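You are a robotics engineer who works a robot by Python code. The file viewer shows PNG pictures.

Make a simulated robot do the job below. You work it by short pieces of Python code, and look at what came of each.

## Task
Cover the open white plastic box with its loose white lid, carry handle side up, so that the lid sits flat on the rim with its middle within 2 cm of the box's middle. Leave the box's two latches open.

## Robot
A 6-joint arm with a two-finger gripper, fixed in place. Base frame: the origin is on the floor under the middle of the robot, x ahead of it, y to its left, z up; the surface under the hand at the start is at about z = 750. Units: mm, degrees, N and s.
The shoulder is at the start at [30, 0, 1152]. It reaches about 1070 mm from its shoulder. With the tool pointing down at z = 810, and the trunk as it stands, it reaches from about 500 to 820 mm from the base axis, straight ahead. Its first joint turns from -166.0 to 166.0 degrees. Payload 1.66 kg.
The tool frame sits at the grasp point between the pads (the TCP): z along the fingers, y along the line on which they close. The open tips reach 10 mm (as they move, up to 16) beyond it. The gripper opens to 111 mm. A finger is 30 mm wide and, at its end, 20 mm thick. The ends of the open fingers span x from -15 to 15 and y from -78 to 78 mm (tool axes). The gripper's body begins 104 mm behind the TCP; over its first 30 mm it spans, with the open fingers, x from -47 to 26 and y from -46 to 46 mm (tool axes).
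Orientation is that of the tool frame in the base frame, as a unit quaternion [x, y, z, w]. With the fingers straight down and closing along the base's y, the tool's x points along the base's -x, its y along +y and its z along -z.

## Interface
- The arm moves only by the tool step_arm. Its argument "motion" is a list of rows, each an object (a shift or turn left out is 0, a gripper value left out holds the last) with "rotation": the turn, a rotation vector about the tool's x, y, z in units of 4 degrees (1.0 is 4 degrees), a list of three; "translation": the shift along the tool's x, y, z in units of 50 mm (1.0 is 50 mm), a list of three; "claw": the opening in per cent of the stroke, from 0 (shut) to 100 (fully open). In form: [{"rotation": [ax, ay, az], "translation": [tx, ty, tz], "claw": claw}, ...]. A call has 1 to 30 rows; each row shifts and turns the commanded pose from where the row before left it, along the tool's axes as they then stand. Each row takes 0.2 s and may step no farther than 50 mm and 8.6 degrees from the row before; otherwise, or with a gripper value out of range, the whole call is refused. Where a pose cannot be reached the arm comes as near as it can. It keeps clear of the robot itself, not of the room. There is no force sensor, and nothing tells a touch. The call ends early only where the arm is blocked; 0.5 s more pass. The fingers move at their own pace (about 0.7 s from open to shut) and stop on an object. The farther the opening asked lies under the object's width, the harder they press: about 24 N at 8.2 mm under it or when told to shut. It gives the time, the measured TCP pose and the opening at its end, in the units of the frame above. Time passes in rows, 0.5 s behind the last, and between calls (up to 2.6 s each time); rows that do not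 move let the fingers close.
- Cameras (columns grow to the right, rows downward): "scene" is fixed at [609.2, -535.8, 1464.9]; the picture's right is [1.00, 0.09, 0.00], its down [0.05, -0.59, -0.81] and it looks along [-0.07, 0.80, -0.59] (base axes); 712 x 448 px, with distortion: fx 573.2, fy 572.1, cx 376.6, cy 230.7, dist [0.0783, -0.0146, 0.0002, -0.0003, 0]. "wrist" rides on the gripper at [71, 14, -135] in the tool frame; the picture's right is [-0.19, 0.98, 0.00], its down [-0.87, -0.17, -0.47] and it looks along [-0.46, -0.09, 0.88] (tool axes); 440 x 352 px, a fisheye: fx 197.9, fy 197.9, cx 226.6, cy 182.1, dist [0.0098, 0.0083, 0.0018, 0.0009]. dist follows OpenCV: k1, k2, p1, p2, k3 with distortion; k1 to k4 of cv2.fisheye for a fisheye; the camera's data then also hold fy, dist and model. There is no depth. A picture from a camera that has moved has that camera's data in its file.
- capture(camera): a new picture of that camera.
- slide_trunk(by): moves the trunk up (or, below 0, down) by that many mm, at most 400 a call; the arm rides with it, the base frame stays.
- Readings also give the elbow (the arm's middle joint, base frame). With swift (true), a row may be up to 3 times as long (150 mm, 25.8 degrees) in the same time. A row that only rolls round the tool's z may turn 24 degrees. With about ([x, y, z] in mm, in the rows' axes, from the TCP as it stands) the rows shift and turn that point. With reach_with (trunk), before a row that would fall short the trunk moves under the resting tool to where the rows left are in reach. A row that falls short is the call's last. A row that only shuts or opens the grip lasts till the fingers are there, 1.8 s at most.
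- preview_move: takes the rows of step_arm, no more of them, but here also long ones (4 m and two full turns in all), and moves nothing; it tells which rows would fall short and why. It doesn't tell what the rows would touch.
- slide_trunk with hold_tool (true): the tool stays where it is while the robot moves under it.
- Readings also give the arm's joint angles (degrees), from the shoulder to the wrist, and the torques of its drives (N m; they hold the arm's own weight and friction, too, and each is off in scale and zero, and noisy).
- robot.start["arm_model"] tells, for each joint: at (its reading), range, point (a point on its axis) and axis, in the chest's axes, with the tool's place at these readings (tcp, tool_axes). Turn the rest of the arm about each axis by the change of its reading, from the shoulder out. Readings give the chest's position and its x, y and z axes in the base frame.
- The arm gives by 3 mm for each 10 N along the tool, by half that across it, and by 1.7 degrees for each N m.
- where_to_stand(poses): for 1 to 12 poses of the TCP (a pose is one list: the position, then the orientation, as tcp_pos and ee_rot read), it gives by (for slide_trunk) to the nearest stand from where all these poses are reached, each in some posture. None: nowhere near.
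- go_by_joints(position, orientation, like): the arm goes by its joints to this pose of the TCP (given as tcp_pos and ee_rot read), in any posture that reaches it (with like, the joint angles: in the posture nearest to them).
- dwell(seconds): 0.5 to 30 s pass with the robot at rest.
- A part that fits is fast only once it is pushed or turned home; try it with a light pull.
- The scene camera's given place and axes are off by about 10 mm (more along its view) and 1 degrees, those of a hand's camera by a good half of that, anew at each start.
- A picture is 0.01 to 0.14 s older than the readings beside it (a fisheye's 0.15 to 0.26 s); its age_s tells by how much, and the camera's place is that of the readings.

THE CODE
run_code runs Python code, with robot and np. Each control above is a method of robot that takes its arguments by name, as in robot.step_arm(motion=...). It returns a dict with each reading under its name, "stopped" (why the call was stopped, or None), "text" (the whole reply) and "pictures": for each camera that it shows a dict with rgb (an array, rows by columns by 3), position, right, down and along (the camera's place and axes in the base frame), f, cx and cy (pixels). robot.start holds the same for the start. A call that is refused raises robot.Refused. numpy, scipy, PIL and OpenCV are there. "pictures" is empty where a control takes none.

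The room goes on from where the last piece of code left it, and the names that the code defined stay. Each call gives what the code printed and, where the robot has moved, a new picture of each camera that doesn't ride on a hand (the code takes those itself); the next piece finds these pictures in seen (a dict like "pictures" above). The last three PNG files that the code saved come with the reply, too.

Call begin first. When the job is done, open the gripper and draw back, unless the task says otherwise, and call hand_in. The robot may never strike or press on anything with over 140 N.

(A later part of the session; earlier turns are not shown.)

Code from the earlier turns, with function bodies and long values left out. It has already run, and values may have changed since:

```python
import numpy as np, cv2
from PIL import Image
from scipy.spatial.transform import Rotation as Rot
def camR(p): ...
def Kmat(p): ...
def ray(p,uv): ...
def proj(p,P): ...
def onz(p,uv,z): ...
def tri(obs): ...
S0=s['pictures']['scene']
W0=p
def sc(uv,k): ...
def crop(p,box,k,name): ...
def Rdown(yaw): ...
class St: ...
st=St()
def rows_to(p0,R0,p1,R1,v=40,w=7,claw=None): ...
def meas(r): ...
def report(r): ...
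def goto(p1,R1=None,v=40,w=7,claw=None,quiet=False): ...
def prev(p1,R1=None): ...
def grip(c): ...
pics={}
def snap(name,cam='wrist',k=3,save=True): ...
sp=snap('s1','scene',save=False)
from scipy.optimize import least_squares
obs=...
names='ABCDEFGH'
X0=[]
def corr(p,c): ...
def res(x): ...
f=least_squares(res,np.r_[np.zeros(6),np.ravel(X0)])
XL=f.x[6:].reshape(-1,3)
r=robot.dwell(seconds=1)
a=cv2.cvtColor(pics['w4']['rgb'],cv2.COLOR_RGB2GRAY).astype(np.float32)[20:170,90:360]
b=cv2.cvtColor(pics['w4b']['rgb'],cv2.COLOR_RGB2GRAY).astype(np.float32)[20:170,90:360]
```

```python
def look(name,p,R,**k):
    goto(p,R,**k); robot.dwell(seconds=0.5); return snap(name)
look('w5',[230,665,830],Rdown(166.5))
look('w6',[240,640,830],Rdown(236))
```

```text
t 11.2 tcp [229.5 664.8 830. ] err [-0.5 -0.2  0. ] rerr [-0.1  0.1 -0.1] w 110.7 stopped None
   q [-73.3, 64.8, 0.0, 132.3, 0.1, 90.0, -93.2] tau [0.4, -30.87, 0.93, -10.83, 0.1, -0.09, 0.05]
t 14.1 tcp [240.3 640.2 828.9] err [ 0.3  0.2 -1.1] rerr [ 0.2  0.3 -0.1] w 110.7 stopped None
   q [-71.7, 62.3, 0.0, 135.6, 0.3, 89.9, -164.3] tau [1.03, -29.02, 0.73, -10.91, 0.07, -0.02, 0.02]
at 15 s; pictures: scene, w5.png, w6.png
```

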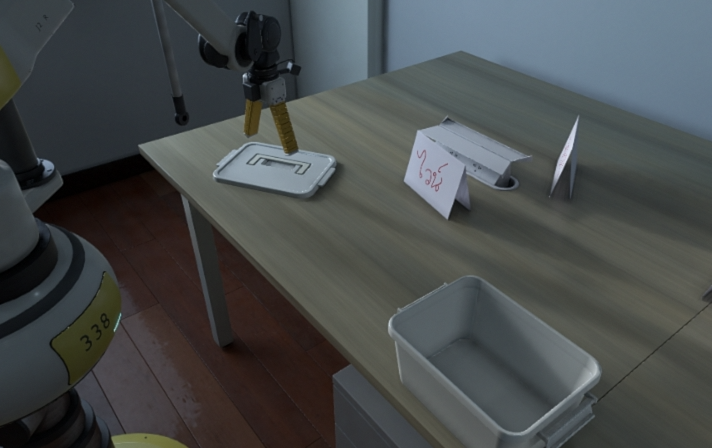

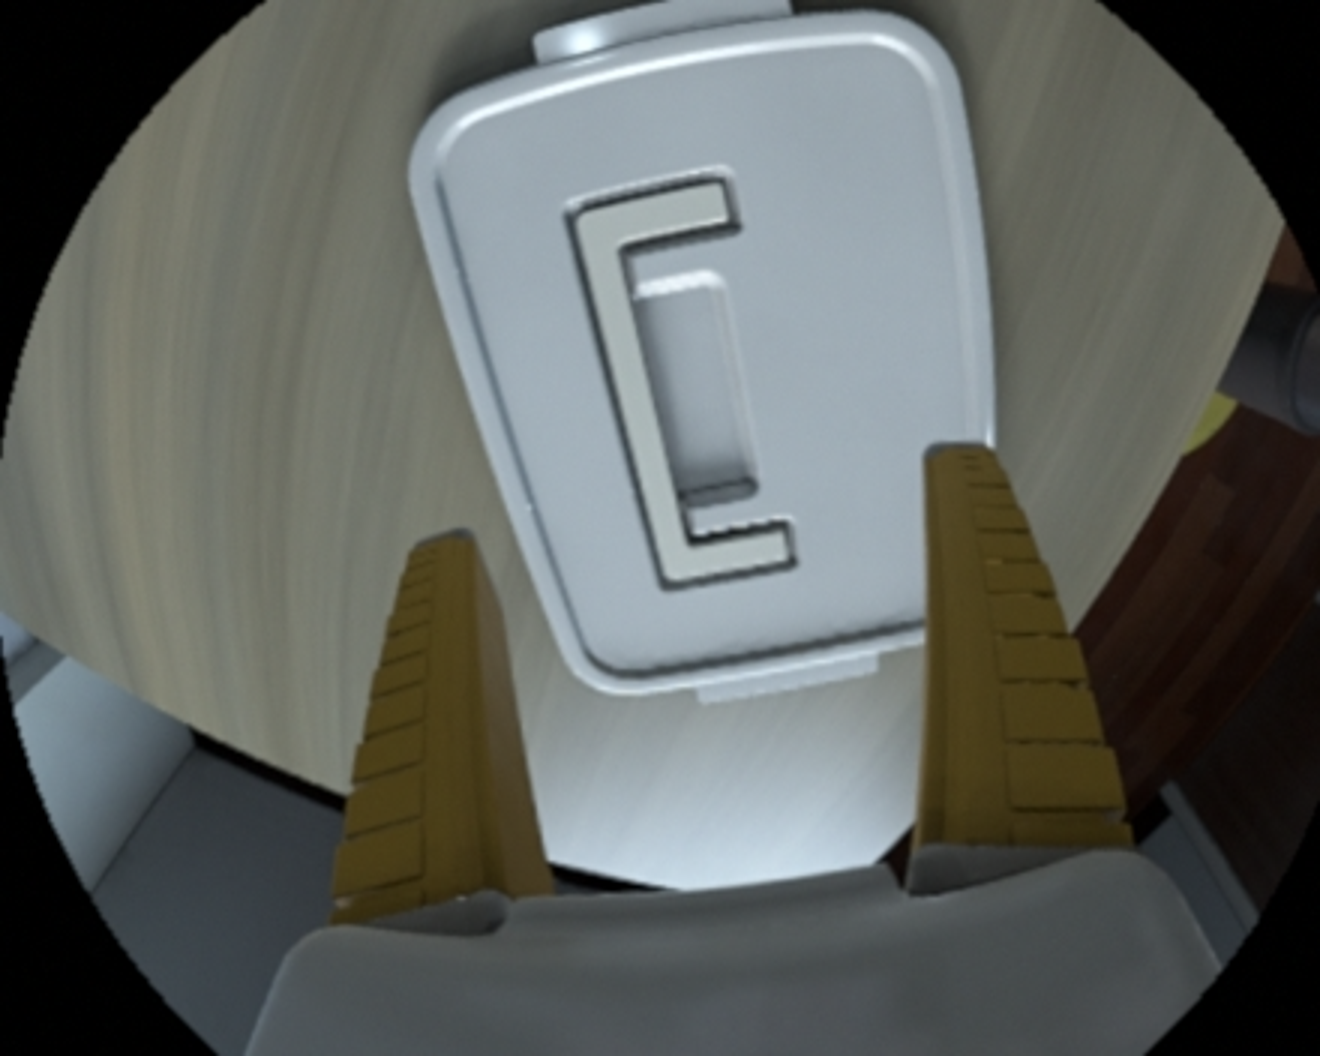

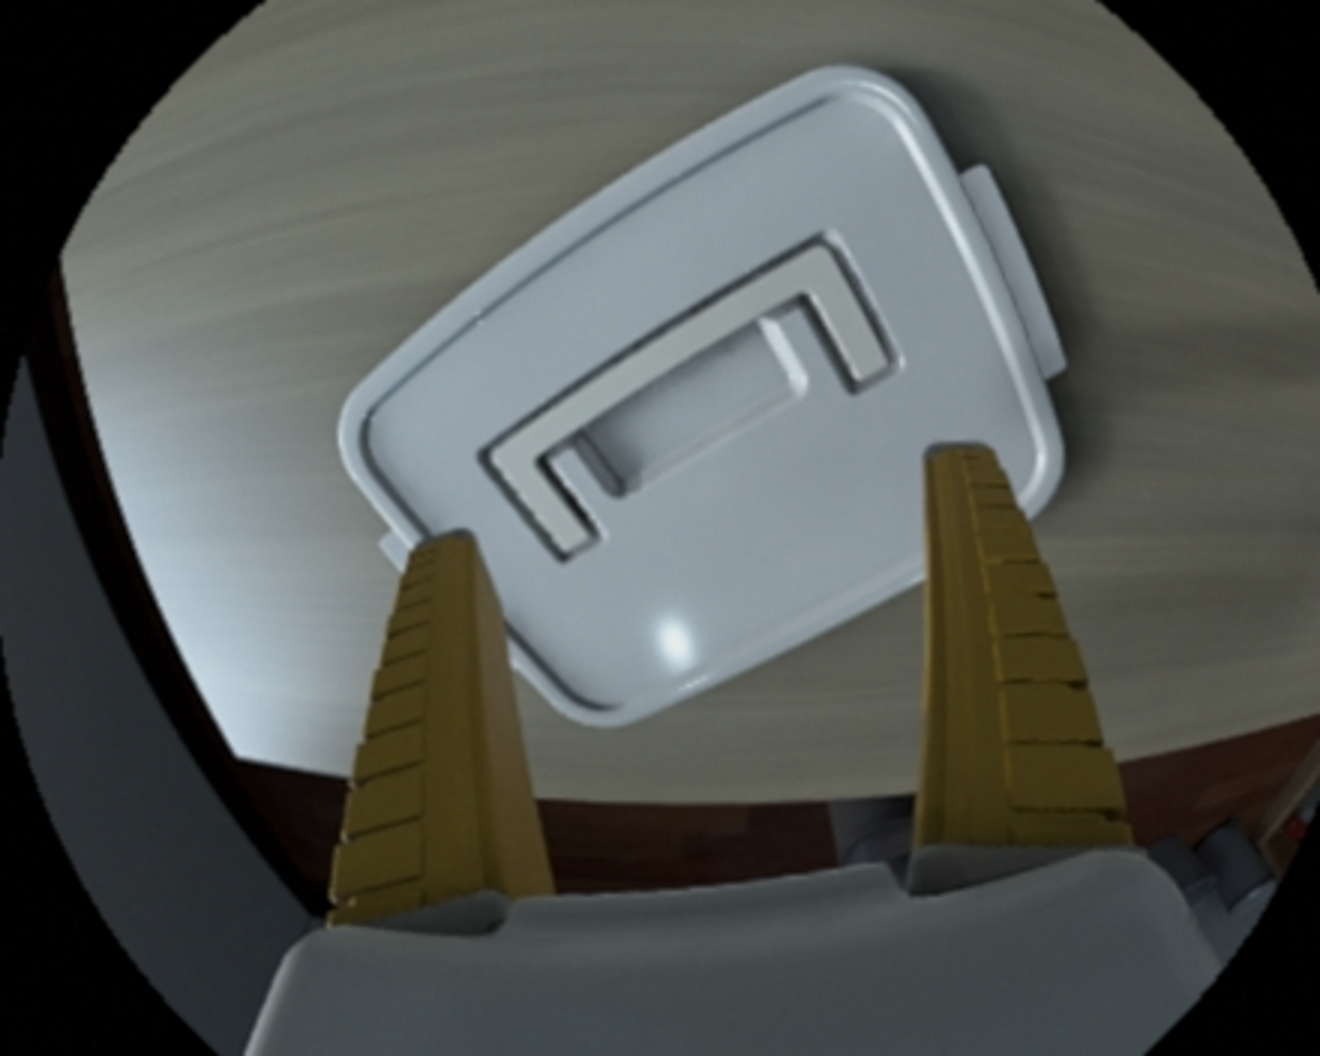

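```python
obs['w5']=dict(A=(878,671),B=(701,703),D=(533,36),E=(667,581),F=(577,215),G=(789,561),H=(721,181))
obs['w6']=dict(B=(378,542),C=(1068,367),D=(986,164),E=(489,458),F=(823,243),G=(565,553),H=(889,365))
def res(x):
    c=x[:6];X=x[6:].reshape(-1,3);out=[]
    for k,o in obs.items():
        q=corr(pics[k],c)
        for n,uv in o.items(): out+=list((proj(q,X[names.index(n)])[0]-sc(uv,3))/0.5)
    return np.r_[out,c[:3]/1,c[3:]/6,(X[:4,2]-X[:4,2].mean())/0.5,(X[4:,2]-X[4:,2].mean())/0.5]
f=least_squares(res,np.r_[np.zeros(6),np.ravel(X0)])
print(np.round(f.x[:6],2).tolist(),np.sqrt(np.mean(f.fun**2)));XL=f.x[6:].reshape(-1,3);print(XL)
print(np.sqrt(np.diag(np.linalg.inv(f.jac.T@f.jac)))[:9].round(2).tolist())
print(f.fun.round(1))
cw=f.x[:6]
def ortho(p,c,yaw,z,hw=170,hh=120,k=3):
    u=np.arange(-hw,hw,1/k);v=np.arange(hh,-hh,-1/k);U,V=np.meshgrid(u,v)
    ca,sa=np.cos(np.radians(yaw)),np.sin(np.radians(yaw))
    P=np.stack([c[0]+U*ca-V*sa,c[1]+U*sa+V*ca,np.full_like(U,z)],-1).reshape(-1,3)
    uv=proj(p,P).reshape(*U.shape,2).astype(np.float32)
    return cv2.remap(p['rgb'],uv[...,0],uv[...,1],cv2.INTER_CUBIC)
def grid(im,hw,hh,k,step=20):
    im=im.copy()
    for u in range(-(hw//step)*step,hw,step):
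        x=int((u+hw)*k); cv2.line(im,(x,0),(x,8),(255,255,0),1); cv2.putText(im,str(u),(x-12,22),0,0.4,(255,255,0),1)
        for v in range(-(hh//step)*step,hh,step):
            y=int((hh-v)*k); cv2.circle(im,(x,y),1,(255,0,0),-1)
    for v in range(-(hh//step)*step,hh,step):
        y=int((hh-v)*k); cv2.putText(im,str(v),(2,y+4),0,0.4,(255,255,0),1)
    return im
LC=XL[:4].mean(0); d=(XL[2]+XL[3]-XL[0]-XL[1]); LY=np.degrees(np.arctan2(d[1],d[0])); print(LC,LY)
ims=[grid(ortho(corr(pics[k],cw),LC,LY,XL[4:,2].mean()),170,120,3) for k in ('w3','w4b','w5','w6')]
Image.fromarray(np.vstack([np.hstack(ims[:2]),np.hstack(ims[2:])])).save('a.png')
```

```text
[0.19, -0.68, -0.19, -3.15, -1.31, 3.87] 1.1907794139084797
[[101.2 629.2 754.8]
 [119.5 711.7 754.7]
 [374.4 567.9 755.5]
 [392.4 649.7 755.4]
 [185.4 696.8 752.4]
 [326.6 665.3 752.6]
 [173.8 648.2 752. ]
 [315.9 615.9 752.9]]
[0.11, 0.11, 0.09, 0.44, 2.85, 5.28, 0.55, 0.4, 6.0]
[-2.3  1.5 -1.6  0.8 -1.1  1.6 -1.9  1.6 -1.8  0.1 -1.9  1.3 -2.6  1.8  1.1  1.3  2.5 -1.5  2.4 -1.9  1.2 -0.8  0.5 -1.3  1.2 -0.3  2.1 -2.2  3.6
 -2.6 -1.4  1.5 -0.6  0.   1.   0.1 -0.1  0.5 -0.5  0.  -0.1  0.7 -1.5  1.2  1.6  0.1  0.1  0.9 -0.6  0.9  0.6 -2.8  1.1 -1.7 -0.9  0.8  1.2 -1.8
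 -0.3  1.8 -1.2 -2.4 -0.4 -1.5  1.2 -0.3  0.9  0.8 -0.3  1.   0.9  0.5 -1.1  0.7  0.2 -1.1 -0.7 -1.  -0.6  0.5 -1.   0.2 -0.7  0.1  0.9 -0.1 -1.5
  0.9 -0.2 -0.5  1.   0.8 -0.6  0.5  0.6 -0.2 -0.3 -0.4 -0.3 -1.   0.5 -0.4 -0.4  0.7  1.4  0.9  0.2 -0.7 -0.2 -0.5 -0.2  0.6 -0.6 -0.8  0.9  0.5
 -0.2  0.3 -1.   0.9]
[246.9 639.6 755.1] -12.724478625807725
at 15 s; pictures: none, as the robot has not moved
```

View /workdir/runs/start0/a.png

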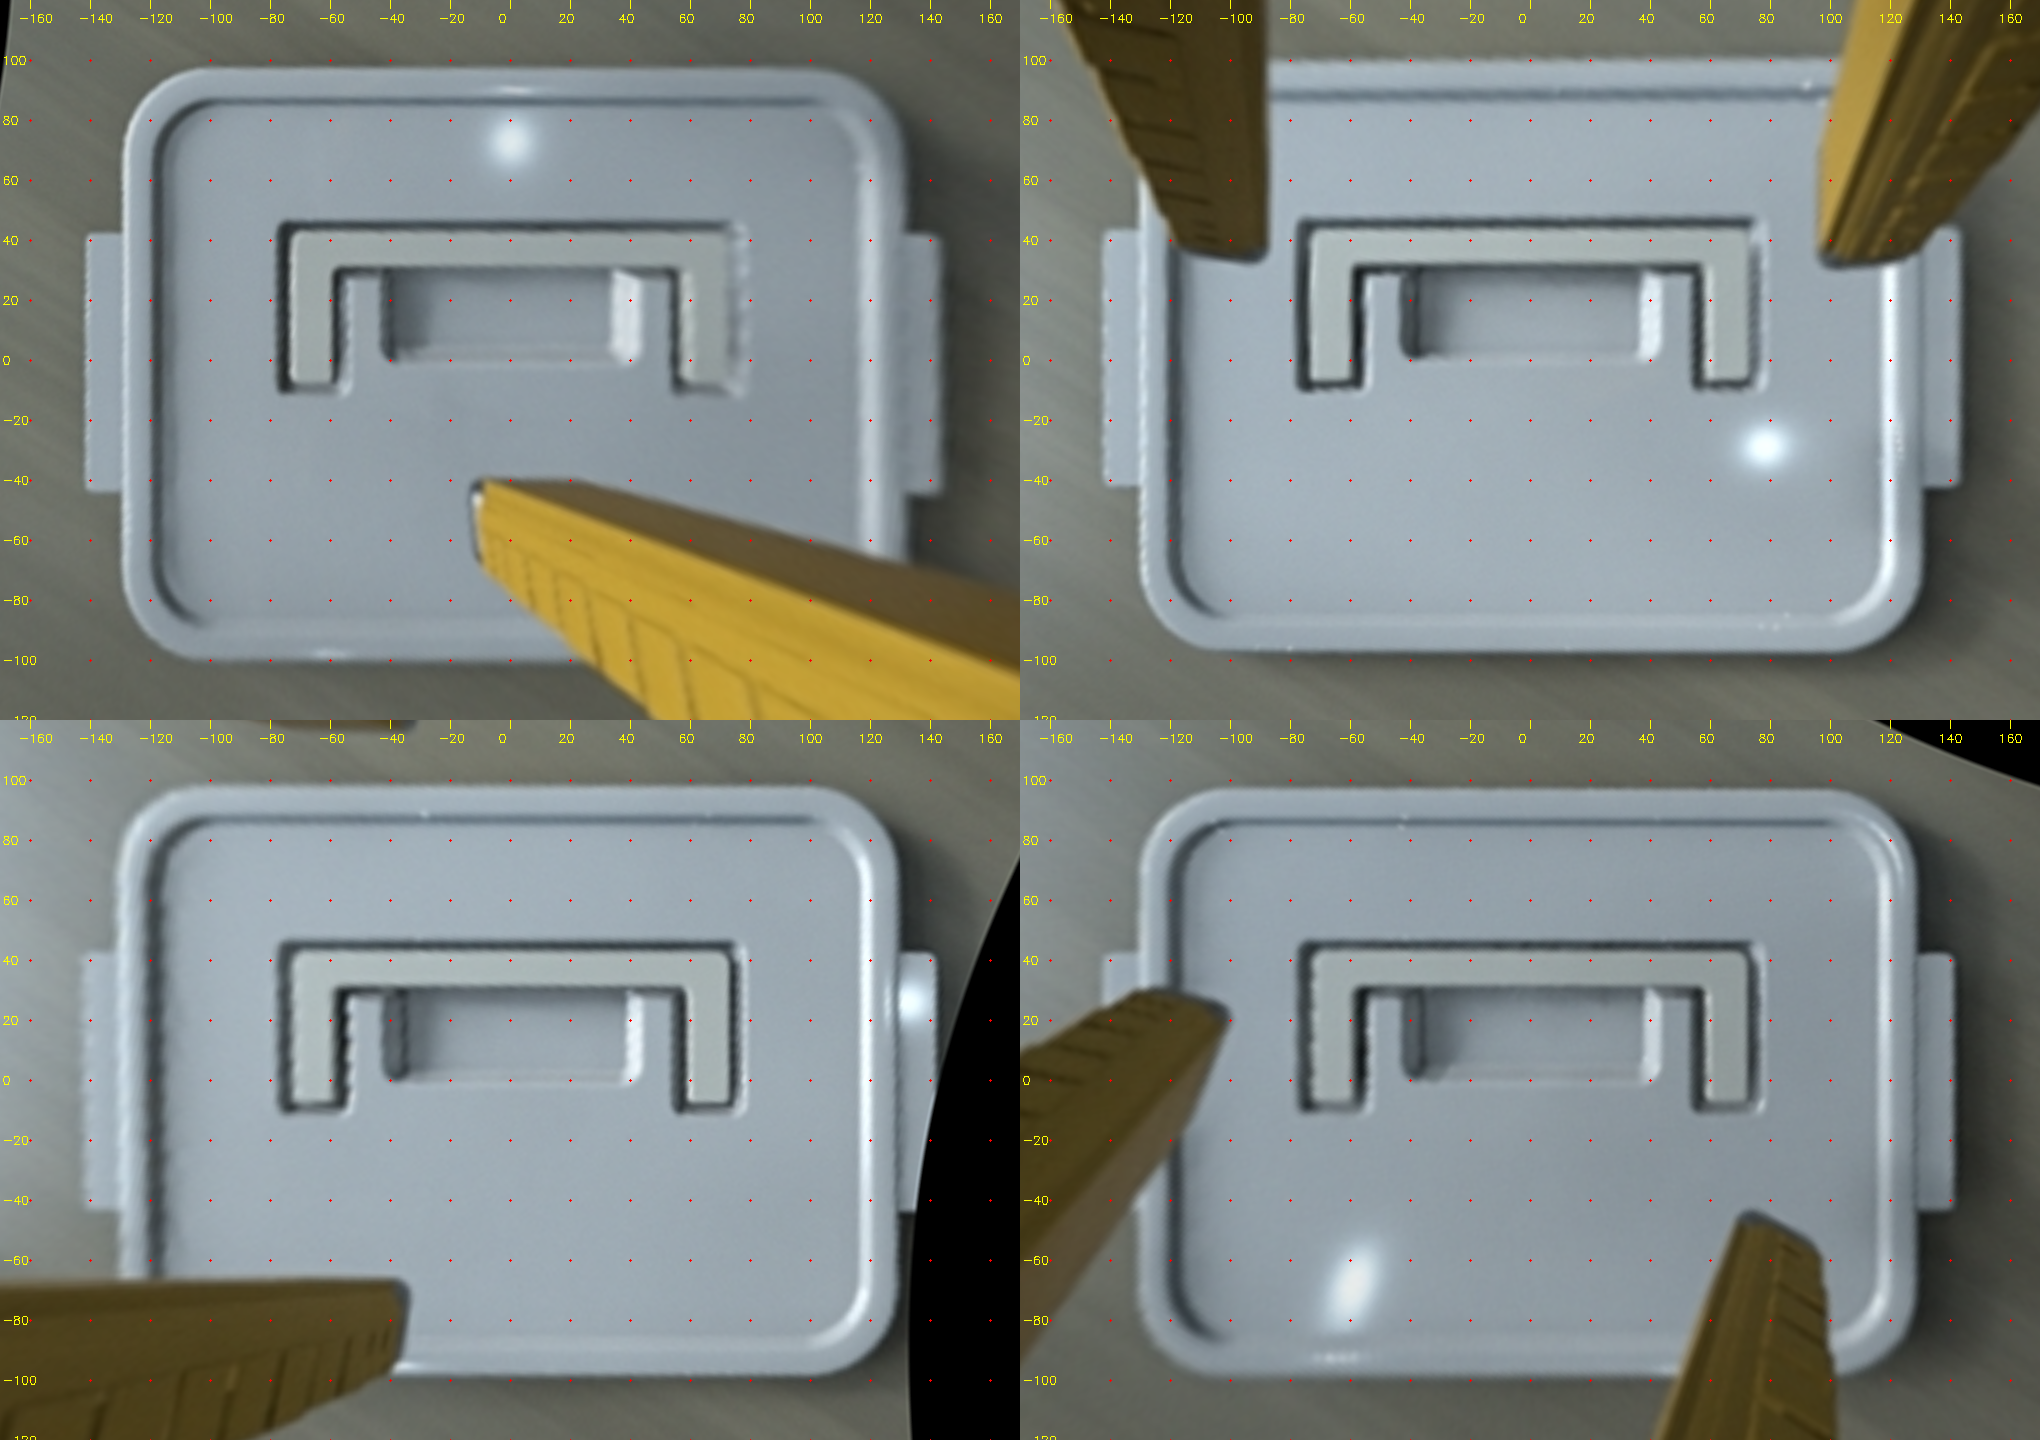

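```python
def Ry(a): return Rot.from_euler('y',a,degrees=True).as_matrix()
def Rx(a): return Rot.from_euler('x',a,degrees=True).as_matrix()
def Rz(a): return Rot.from_euler('z',a,degrees=True).as_matrix()
goto([240,640,860],Rdown(156))
goto([240,640,860],Rdown(77))
R1=Rdown(77)@Ry(-40)
prev([240,615,820],R1)
```

```text
t 17.4 tcp [241.  640.6 859.1] err [ 1.   0.6 -0.9] rerr [ 0.   0.2 -0.2] w 110.7 stopped None
   q [-71.7, 59.0, 0.0, 133.0, 0.1, 90.0, -84.1] tau [0.66, -28.93, 0.79, -10.91, 0.07, -0.1, -0.1]
t 20.2 tcp [240.2 641.3 859.7] err [ 0.2  1.3 -0.3] rerr [ 0.1 -0.3 -0.1] w 110.7 stopped None
   q [-71.9, 58.9, 0.0, 133.0, -0.2, 89.9, -4.9] tau [0.47, -29.06, 0.97, -10.72, 0.15, 0.0, -0.06]
every row is in reach
at 20 s; pictures: scene
```

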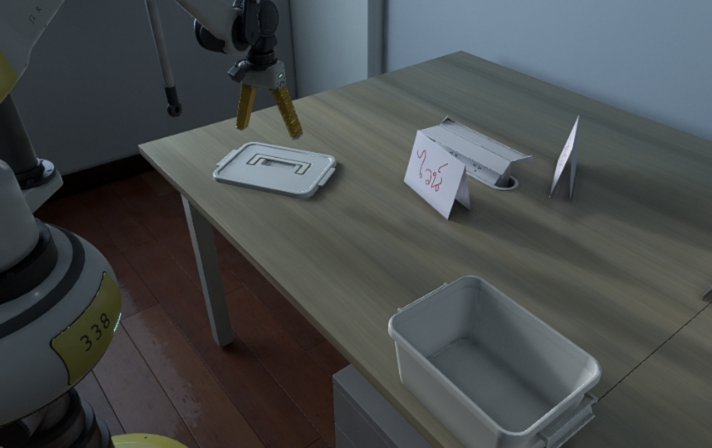

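```python
def onplane(p,uv,P0,n):
    d=ray(p,uv);t=((np.array(P0)-p['position'])@n)/(d@n);return p['position']+d*t[:,None]
for az,uv in ((71.9,(174,110)),(71.5,(186,125)),(68.4,(193,126))):
    n=np.array([-np.sin(np.radians(az)),np.cos(np.radians(az)),0])
    for off in (-50,0,50): print(az,off,onplane(S0,[uv],np.array([30,0,0])+n*off,n))
look('w7',[245,640,825],Rdown(77)@Ry(-35))
```

```text
71.9 -50 [[ 191.6  333.4 1055.6]]
71.9 0 [[ 160.3  398.5 1024.9]]
71.9 50 [[129.  463.7 994.2]]
71.5 -50 [[ 199.3  348.5 1021.5]]
71.5 0 [[168.7 414.6 988.4]]
71.5 50 [[138.1 480.6 955.3]]
68.4 -50 [[ 216.9  336.2 1026.5]]
68.4 0 [[188.3 399.7 994.5]]
68.4 50 [[159.7 463.3 962.5]]
t 21.7 tcp [246.3 640.2 824.7] err [ 1.3  0.2 -0.3] rerr [ 0.1 -0.1 -0.1] w 110.7 stopped None
   q [-70.0, 57.4, 0.0, 160.3, 4.7, 55.0, -8.3] tau [0.51, -25.92, 0.95, -7.75, 0.17, -0.85, -0.01]
at 22 s; pictures: scene, w7.png
```

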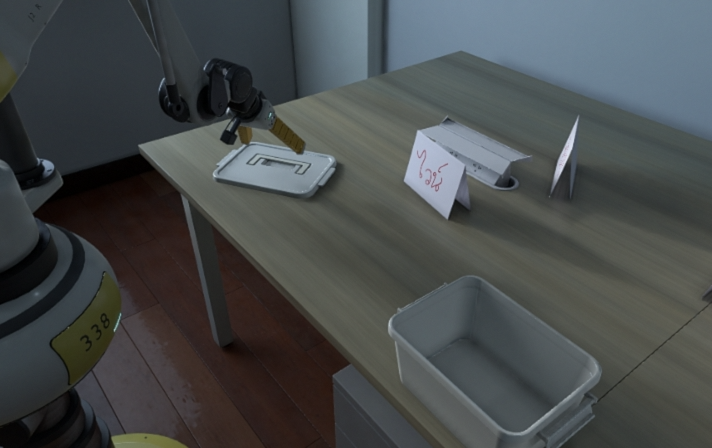

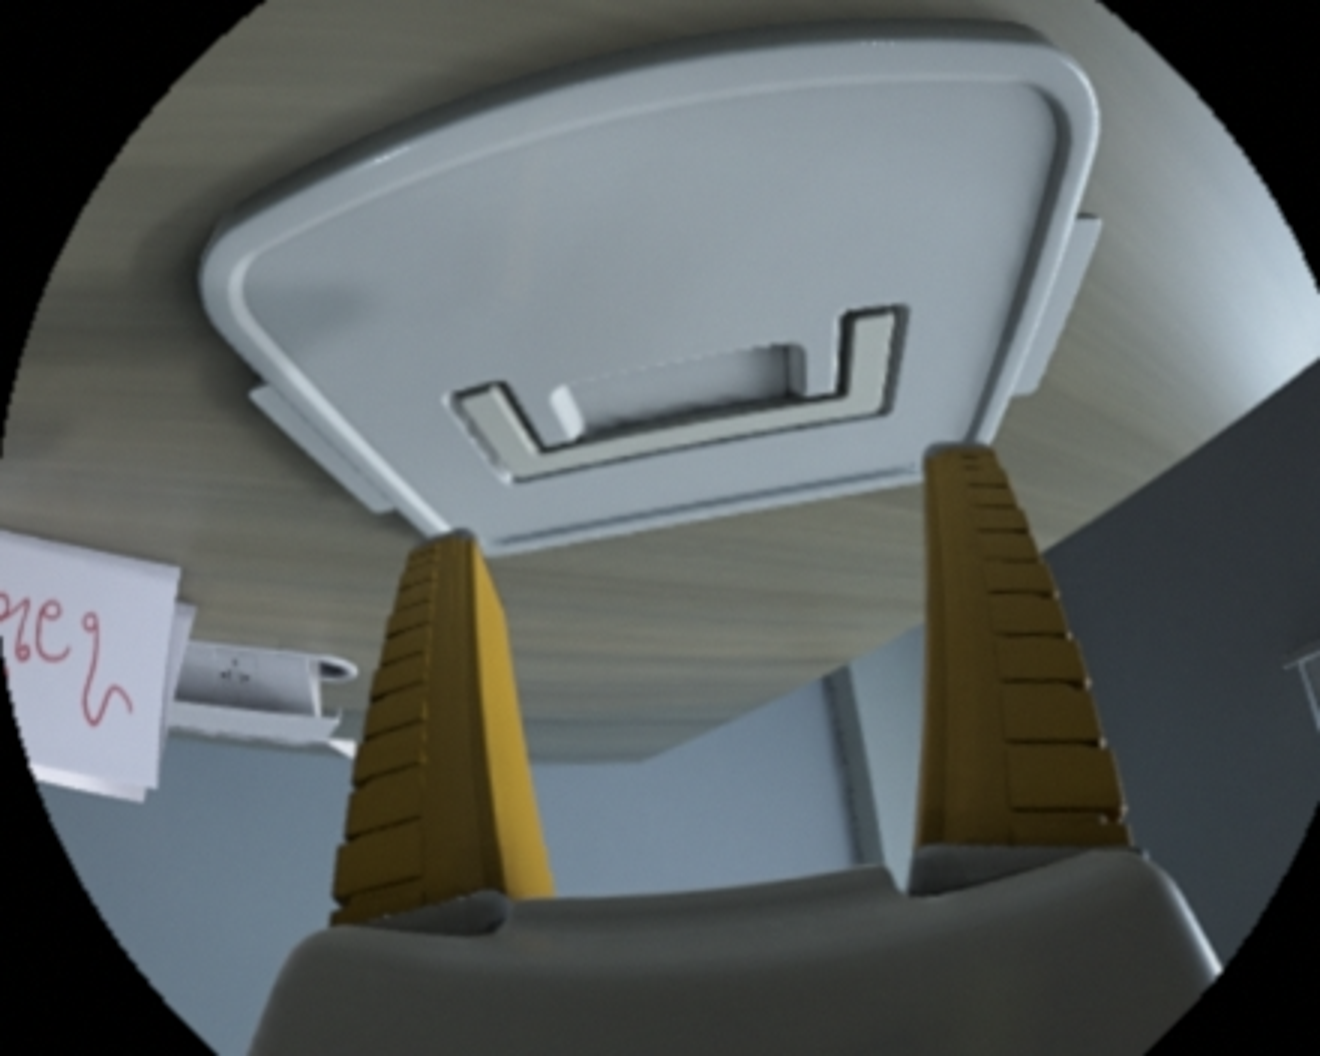

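```python
goto([245,660,850],Rdown(30))
R1=Rdown(-5)@Ry(-45)
prev([190,670,825],R1)
goto([190,670,850],R1)
look('w8',[190,670,815],R1)
```

```text
t 24.4 tcp [245.  660.5 848.7] err [ 0.   0.5 -1.3] rerr [-0.   0.1 -0.2] w 110.7 stopped None
   q [-71.9, 62.7, 0.0, 130.6, 0.1, 90.1, 42.2] tau [0.76, -30.61, 0.84, -11.14, 0.17, -0.07, -0.05]
every row is in reach
t 26.6 tcp [189.3 670.4 849. ] err [-0.7  0.4 -1. ] rerr [ 0.1 -0.1 -0. ] w 110.7 stopped None
   q [-91.4, 70.1, 0.0, 137.4, -44.9, 94.5, 94.6] tau [0.46, -29.92, 0.71, -9.93, -1.02, 0.11, -0.06]
t 27.3 tcp [189.4 670.  815. ] err [-0.6  0.   0. ] rerr [ 0.1 -0.1  0.1] w 110.7 stopped None
   q [-91.4, 74.2, 0.0, 139.4, -44.9, 94.5, 94.5] tau [0.89, -30.48, 0.8, -9.66, -0.92, 0.05, -0.06]
at 28 s; pictures: scene, w8.png
```

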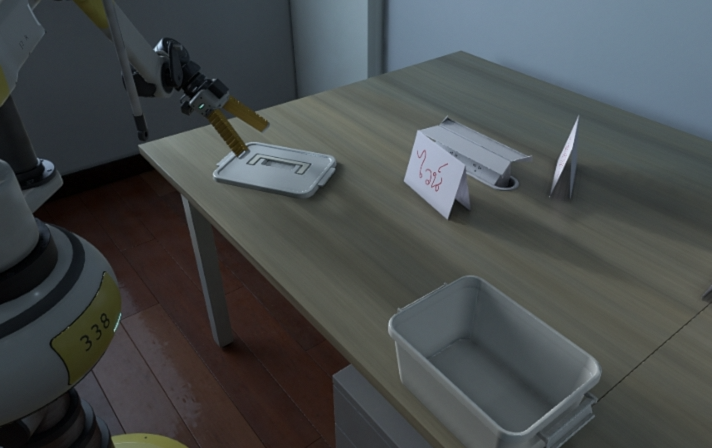

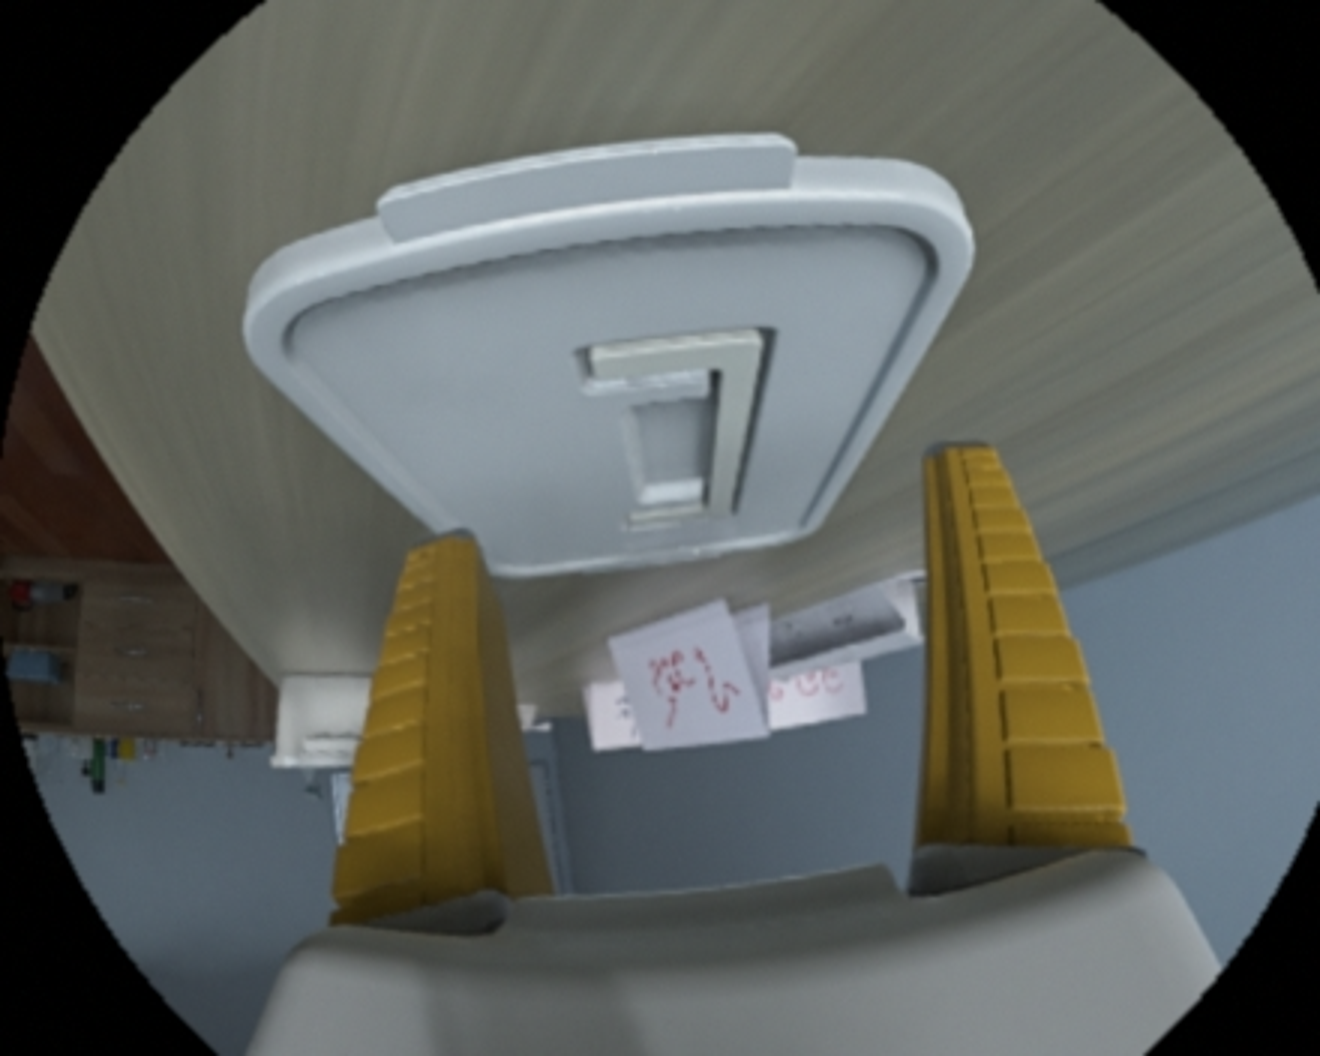

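```python
obs['w7']=dict(A=(1102,220),B=(1032,393),C=(249,396),D=(376,514),E=(882,411),F=(516,477),G=(893,314),H=(461,399))
obs['w8']=dict(A=(378,206),B=(795,148),E=(759,342),G=(593,359))
def corr(p,c):
    q=dict(p);R=camR(p);R2=R@Rot.from_rotvec(c[:3],degrees=True).as_matrix()
    q['right'],q['down'],q['along']=R2.T; q['position']=p['position']+R@c[3:6]
    if len(c)>6:
        q['f']=p['f']*(1+c[6]/100);q['fy']=p['fy']*(1+c[6]/100);q['cx']=p['cx']+c[7];q['cy']=p['cy']+c[8]
    return q
keys=list(obs)
def res(x,nc,pv):
    c=x[:nc];X=x[nc:nc+24].reshape(-1,3);out=[];pp=x[nc+24:].reshape(-1,6)
    for i,(k,o) in enumerate(obs.items()):
        q=corr(pics[k],c)
        if pv: q=corr(q,pp[i])
        for n,uv in o.items(): out+=list((proj(q,X[names.index(n)])[0]-sc(uv,3))/0.4)
    out=np.r_[out,c[:3]/0.8,c[3:6]/5,(X[:4,2]-X[:4,2].mean())/0.5,(X[4:,2]-X[4:,2].mean())/0.5]
    if nc>6: out=np.r_[out,c[6]/1,c[7:9]/2]
    if pv: out=np.r_[out,pp[:,:3].ravel()/0.15,pp[:,3:].ravel()/0.7]
    return out
for nc,pv in ((6,0),(9,0),(9,1),(6,1)):
    f=least_squares(res,np.r_[np.zeros(nc),np.ravel(X0),np.zeros(6*len(keys)*pv)],args=(nc,pv))
    print(nc,pv,np.round(f.x[:nc],2).tolist(),'cost',f.cost);XL=f.x[nc:nc+24].reshape(-1,3);print(XL[:4].mean(0),XL[4:].mean(0),np.linalg.norm(XL[0]-XL[2]))
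    print('  sd',np.sqrt(np.diag(np.linalg.inv(f.jac.T@f.jac)))[:nc+3].round(2).tolist())
cw=f.x[:6];print(f.x[30:].reshape(-1,6).round(2))
# fingertip rays in tool frame
q=corr(pics['w8'],cw);pm,Rm=meas(st.last)
for uv in ((474,535),(415,545),(925,452),(992,447)):
    d=ray(q,sc(uv,3))[0]@Rm;o=(q['position']-pm)@Rm
    print(o,o+d*(15-o[0])/d[0], o+d*(10-o[2])/d[2])
```

```text
6 0 [0.23, -0.74, -0.18, -2.86, 2.17, -2.03] cost 160.09277011234352
[247.  639.4 761.5] [250.5 656.5 759.8] 280.4695967727016
  sd [0.08, 0.08, 0.06, 0.3, 0.41, 0.5, 0.35, 0.26, 0.35]
9 0 [0.54, -0.06, -0.1, -2.62, 2.02, -2.33, 0.06, 2.5, -1.15] cost 155.03284310192853
[246.9 639.4 761.5] [250.5 656.5 759.7] 280.5745165900164
  sd [0.23, 0.25, 0.09, 0.38, 0.48, 0.78, 0.22, 0.89, 0.86, 0.37, 0.32, 0.37]
9 1 [0.18, -0.32, 0.05, -3.51, 3.68, -0.91, 0.23, 1.04, 1.63] cost 63.663217404413444
[246.9 639.5 761.6] [250.5 656.5 760.2] 278.2883143446817
  sd [0.32, 0.33, 0.23, 0.81, 1.03, 1.31, 0.42, 1.19, 1.27, 0.82, 0.77, 1.13]
6 1 [0.53, -0.56, -0.04, -3.72, 3.12, -0.32] cost 64.92116525002581
[246.9 639.6 761.7] [250.5 656.5 760.1] 278.37370763982284
  sd [0.13, 0.19, 0.21, 0.69, 0.91, 1.23, 0.74, 0.75, 1.06]
[[-0.1 -0.1 -0.1 -0.7  0.4  0.3]
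 [ 0.1  0.1  0.1  0.4 -0.7  0.1]
 [-0.   0.  -0.1 -0.2  0.5 -0.4]
 [ 0.1 -0.1  0.3 -0.1 -0.4  0.7]
 [-0.  -0.   0.  -0.1  0.  -0. ]
 [ 0.  -0.   0.   0.1  0.2 -0. ]
 [-0.  -0.  -0.1  0.  -0.1 -0.5]
 [-0.   0.1  0.   0.   0.1 -0.1]
 [ 0.1  0.   0.   0.4 -0.1 -0.1]]
[  69.4    8.5 -137.1] [ 15.  -58.4  -4.3] [  9.1 -65.6  10. ]
[  69.4    8.5 -137.1] [ 15.  -77.6  -2.9] [  9.8 -85.8  10. ]
[  69.4    8.5 -137.1] [15.  58.8 -2.5] [ 9.9 63.5 10. ]
[  69.4    8.5 -137.1] [15.  76.3 -6. ] [ 8.4 84.5 10. ]
at 28 s; pictures: none, as the robot has not moved
```

```python
LC=XL[:4].mean(0); d=(XL[2]+XL[3]-XL[0]-XL[1]); LY=np.degrees(np.arctan2(d[1],d[0])); print(LC,LY)
goto([200,660,900],st.R)
goto([260,630,1020],Rdown(-13))
goto([560,400,1030],Rdown(-30))
look('b1',[740,-15,1010],Rdown(-46))
look('b2',[700,20,990],Rdown(44))
look('b3',[690,40,990],Rdown(134))
```

```text
[246.9 639.6 761.7] -12.759216944338219
t 28.9 tcp [200.9 662.9 901.2] err [0.9 2.9 1.2] rerr [0.1 0.  0.1] w 110.7 stopped None
   q [-90.4, 63.0, 0.0, 135.1, -44.7, 93.7, 93.8] tau [-0.02, -29.73, 0.76, -10.49, -1.03, 0.14, 0.03]
t 30.8 tcp [ 262.   631.1 1020.7] err [2.  1.1 0.7] rerr [ 0.1 -0.  -0.2] w 110.7 stopped None
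   q [-69.9, 44.0, 0.0, 116.0, 0.0, 89.9, 83.1] tau [-0.01, -27.46, 0.81, -12.79, 0.06, 0.05, 0.02]
t 33.3 tcp [ 559.8  400.1 1028.9] err [-0.2  0.1 -1.1] rerr [ 0.1  0.3 -0. ] w 110.7 stopped None
   q [-37.0, 42.7, 0.0, 115.6, 0.2, 90.3, 67.0] tau [0.58, -27.03, 0.88, -13.02, 0.18, 0.01, 0.01]
t 36.1 tcp [ 740.1  -16.5 1008.4] err [ 0.1 -1.5 -1.6] rerr [-0.1  0.   0.1] w 110.7 stopped None
   q [1.3, 50.9, 0.0, 112.1, -0.1, 90.1, 44.6] tau [0.02, -30.05, 1.02, -13.21, 0.07, -0.07, 0.02]
t 39.5 tcp [699.8  21.2 990.3] err [-0.2  1.2  0.3] rerr [-0.2  0.3  0.2] w 110.7 stopped None
   q [-1.8, 46.3, 0.0, 119.6, -0.2, 90.2, -42.3] tau [0.54, -27.59, 0.93, -12.76, 0.09, 0.11, 0.04]
t 43.2 tcp [689.3  41.5 990.3] err [-0.7  1.5  0.3] rerr [-0.2 -0.1  0.2] w 110.7 stopped None
   q [-3.6, 44.9, 0.0, 120.9, -0.2, 89.9, -130.6] tau [0.62, -27.17, 1.06, -12.32, 0.03, -0.08, -0.03]
at 44 s; pictures: scene, b1.png, b2.png, b3.png
```

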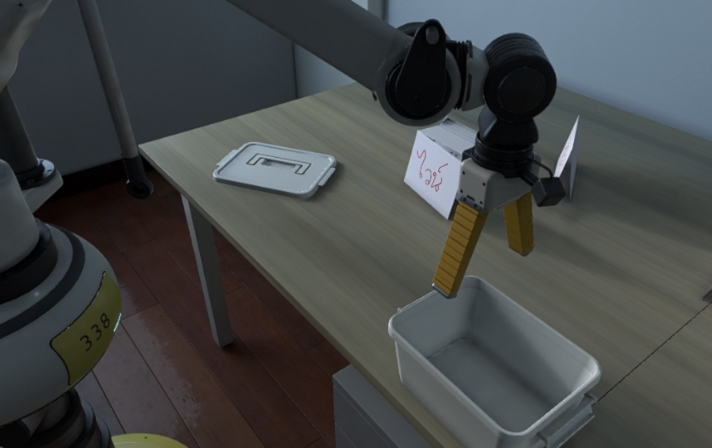

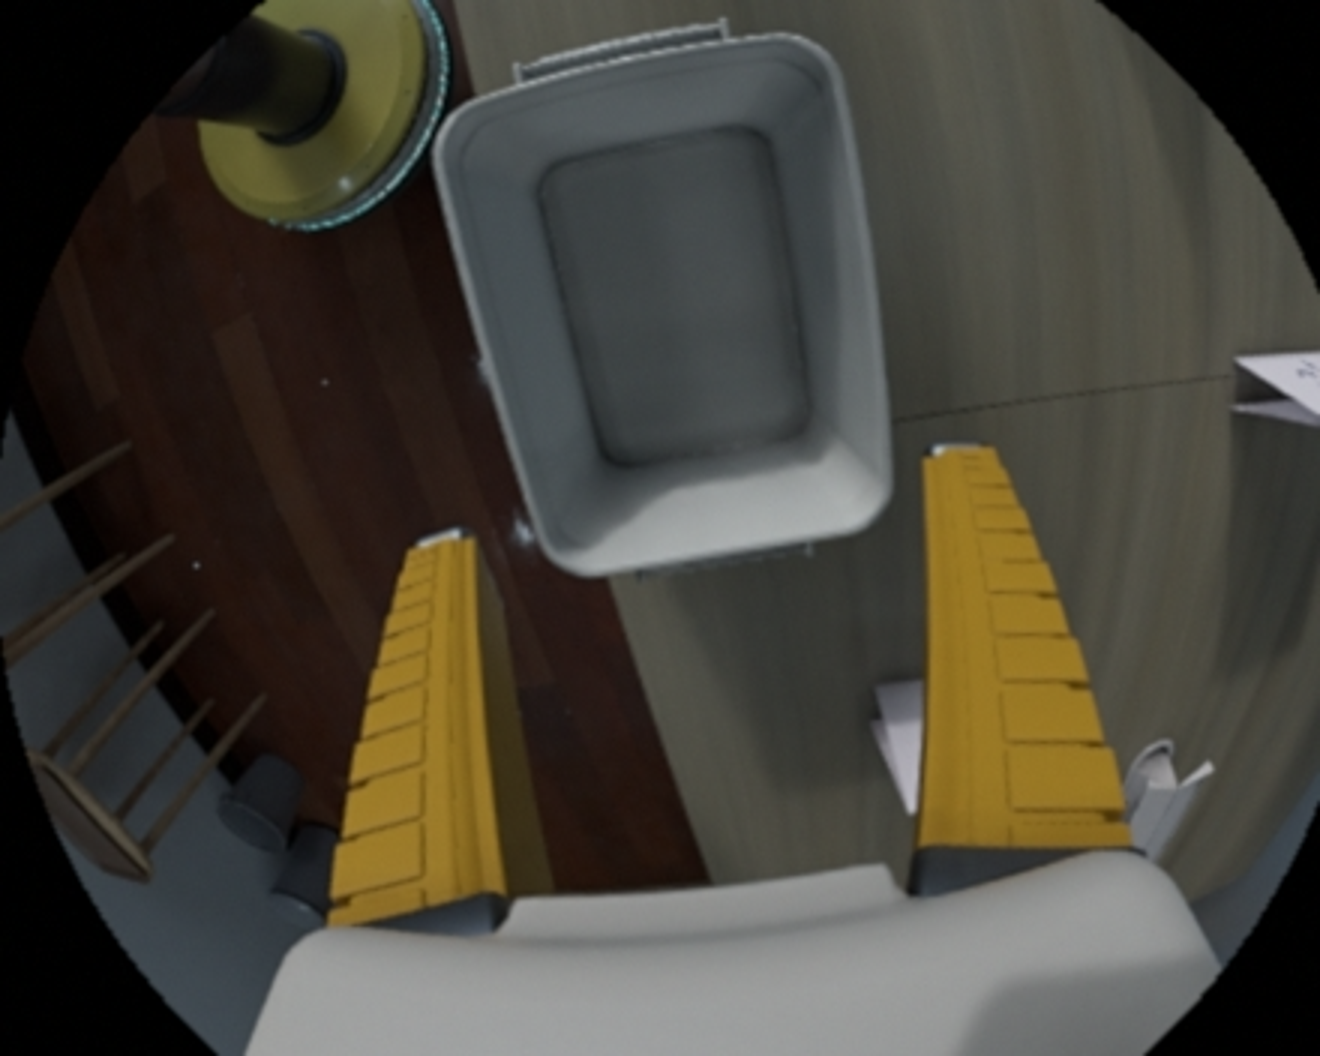

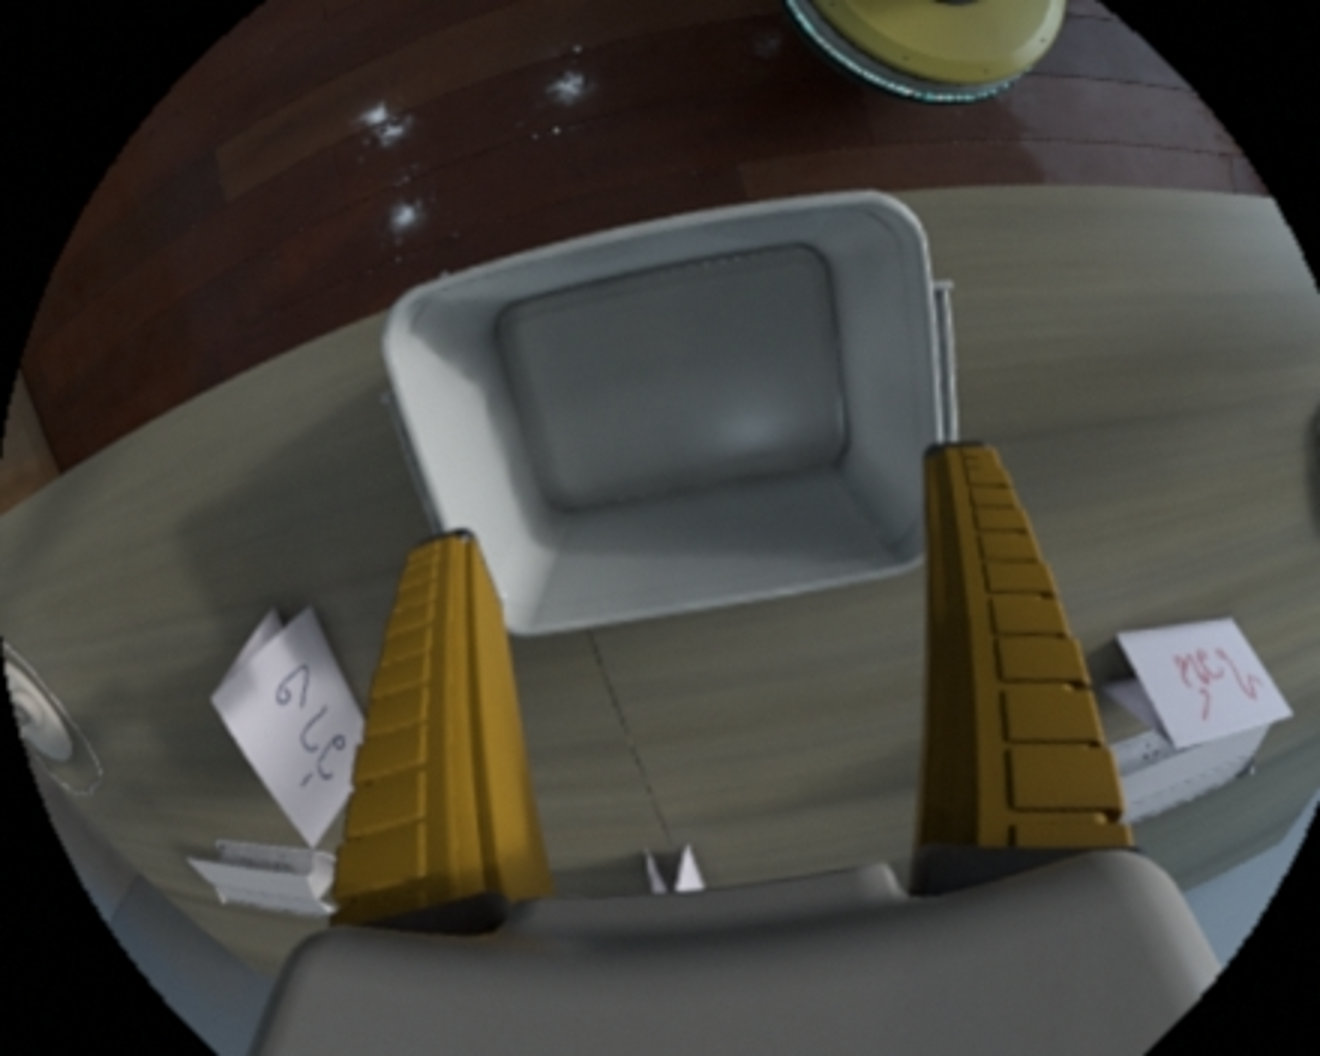

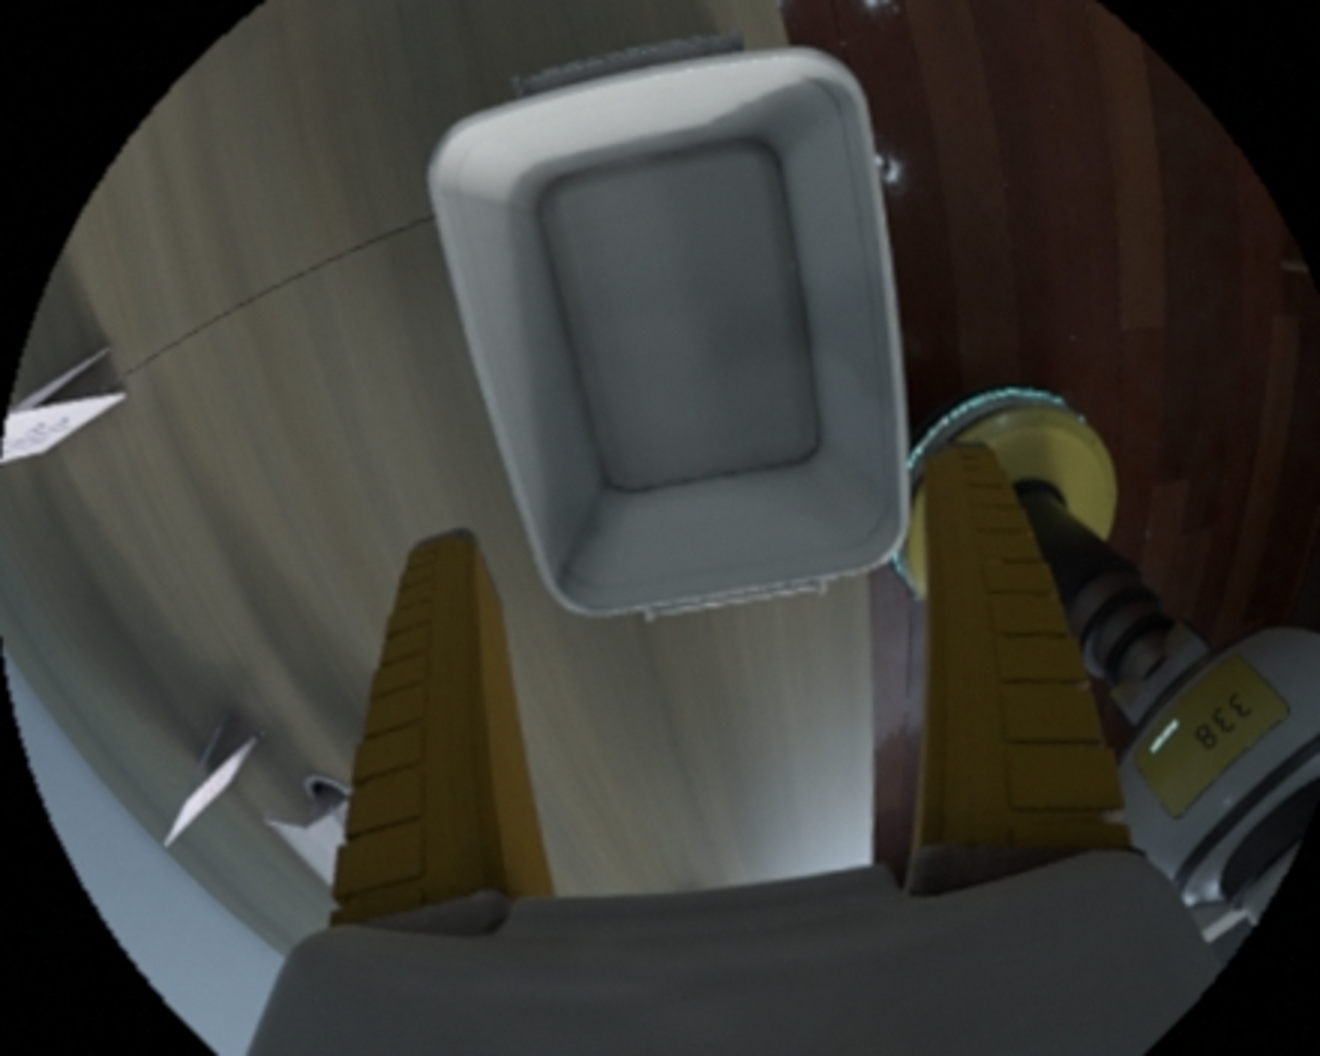

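```python
def rrect(L,W,r,n=8,m=10):
    P=[];N=[]
    cs=[(L/2-r,W/2-r,0),(-L/2+r,W/2-r,90),(-L/2+r,-W/2+r,180),(L/2-r,-W/2+r,270)]
    for i,(x,y,a) in enumerate(cs):
        for t in np.radians(np.linspace(a,a+90,n)):
            P.append((x+r*np.cos(t),y+r*np.sin(t)));N.append((np.cos(t),np.sin(t)))
        x2,y2,_=cs[(i+1)%4];t=np.radians(a+90)
        for s_ in np.linspace(0,1,m+2)[1:-1]:
            P.append((x+(x2-x)*s_+r*np.cos(t),y+(y2-y)*s_+r*np.sin(t)));N.append((np.cos(t),np.sin(t)))
    return np.array(P),np.array(N)
def sdf(P,L,W,r):
    q=np.abs(P)-[L/2-r,W/2-r]
    return np.linalg.norm(np.maximum(q,0),axis=1)+np.minimum(q.max(1),0)-r
bo={'b1':[(470,100),(434,160),(448,235),(472,330),(500,430),(530,520),(560,568),(620,573),(720,556),(830,537),(878,515),(892,470),(886,380),(874,270),(858,160),(838,68),(790,33),(730,38),(620,57),(520,83)],
'b2':[(400,297),(384,345),(402,410),(430,500),(540,635),(650,617),(780,593),(890,573),(935,400),(932,290),(922,228),(870,191),(760,202),(640,222),(520,252)],
'b3':[(455,122),(429,180),(445,260),(470,360),(505,470),(545,580),(590,614),(720,598),(860,573),(905,530),(907,440),(897,320),(882,190),(862,90),(800,47),(680,60),(560,87)]}
def resb(x):
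    out=[]
    for k,pts in bo.items():
        P=onz(corr(pics[k],cw),sc(pts,3),x[2])-x[:3]
        P=(P@Rz(x[3]))[:,:2]
        out+=list(sdf(P,x[4],x[5],x[6]))
    return np.array(out)
fb=least_squares(resb,[715,15,880,-46,255,190,25],loss='soft_l1');print(fb.x,np.sqrt(np.mean(fb.fun**2)));print(np.sqrt(np.diag(np.linalg.inv(fb.jac.T@fb.jac))))
BX=fb.x
ims=[grid(ortho(corr(pics[k],cw),BX[:2],BX[3],BX[2]),170,120,3) for k in ('b1','b2','b3')]+[grid(ortho(S0,BX[:2],BX[3],BX[2]),170,120,3)]
Image.fromarray(np.vstack([np.hstack(ims[:2]),np.hstack(ims[2:])])).save('a.png')
goto([650,0,1050],Rdown(90))
grip(62); robot.dwell(seconds=0.5)
sp=snap('g1','scene',save=False); crop(sp,(380,120,600,330),5,'b.png')
snap('g1w')
```

```text
[710.5  15.3 870.3 -46.1 249.9 188.5  28.9] 0.9671579289042577
[0.3 0.2 1.4 0.2 1.4 1.1 1.5]
t 45.5 tcp [ 648.4   -0.3 1050.5] err [-1.6 -0.3  0.5] rerr [ 0.1 -0.1 -0.5] w 110.7 stopped None
   q [0.0, 34.5, 0.0, 117.7, 0.0, 89.9, -89.6] tau [0.58, -25.02, 0.74, -13.04, 0.08, -0.09, -0.01]
t 46.5 tcp [ 648.4    0.  1051. ] err [-1.6  0.   1. ] rerr [-0.1 -0.1 -0.1] w 68.9 stopped None
   q [0.0, 34.5, 0.0, 117.6, 0.0, 89.9, -89.8] tau [0.28, -24.28, 1.06, -12.73, 0.09, 0.02, 0.0]
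at 47 s; pictures: scene, b.png, g1w.png
```

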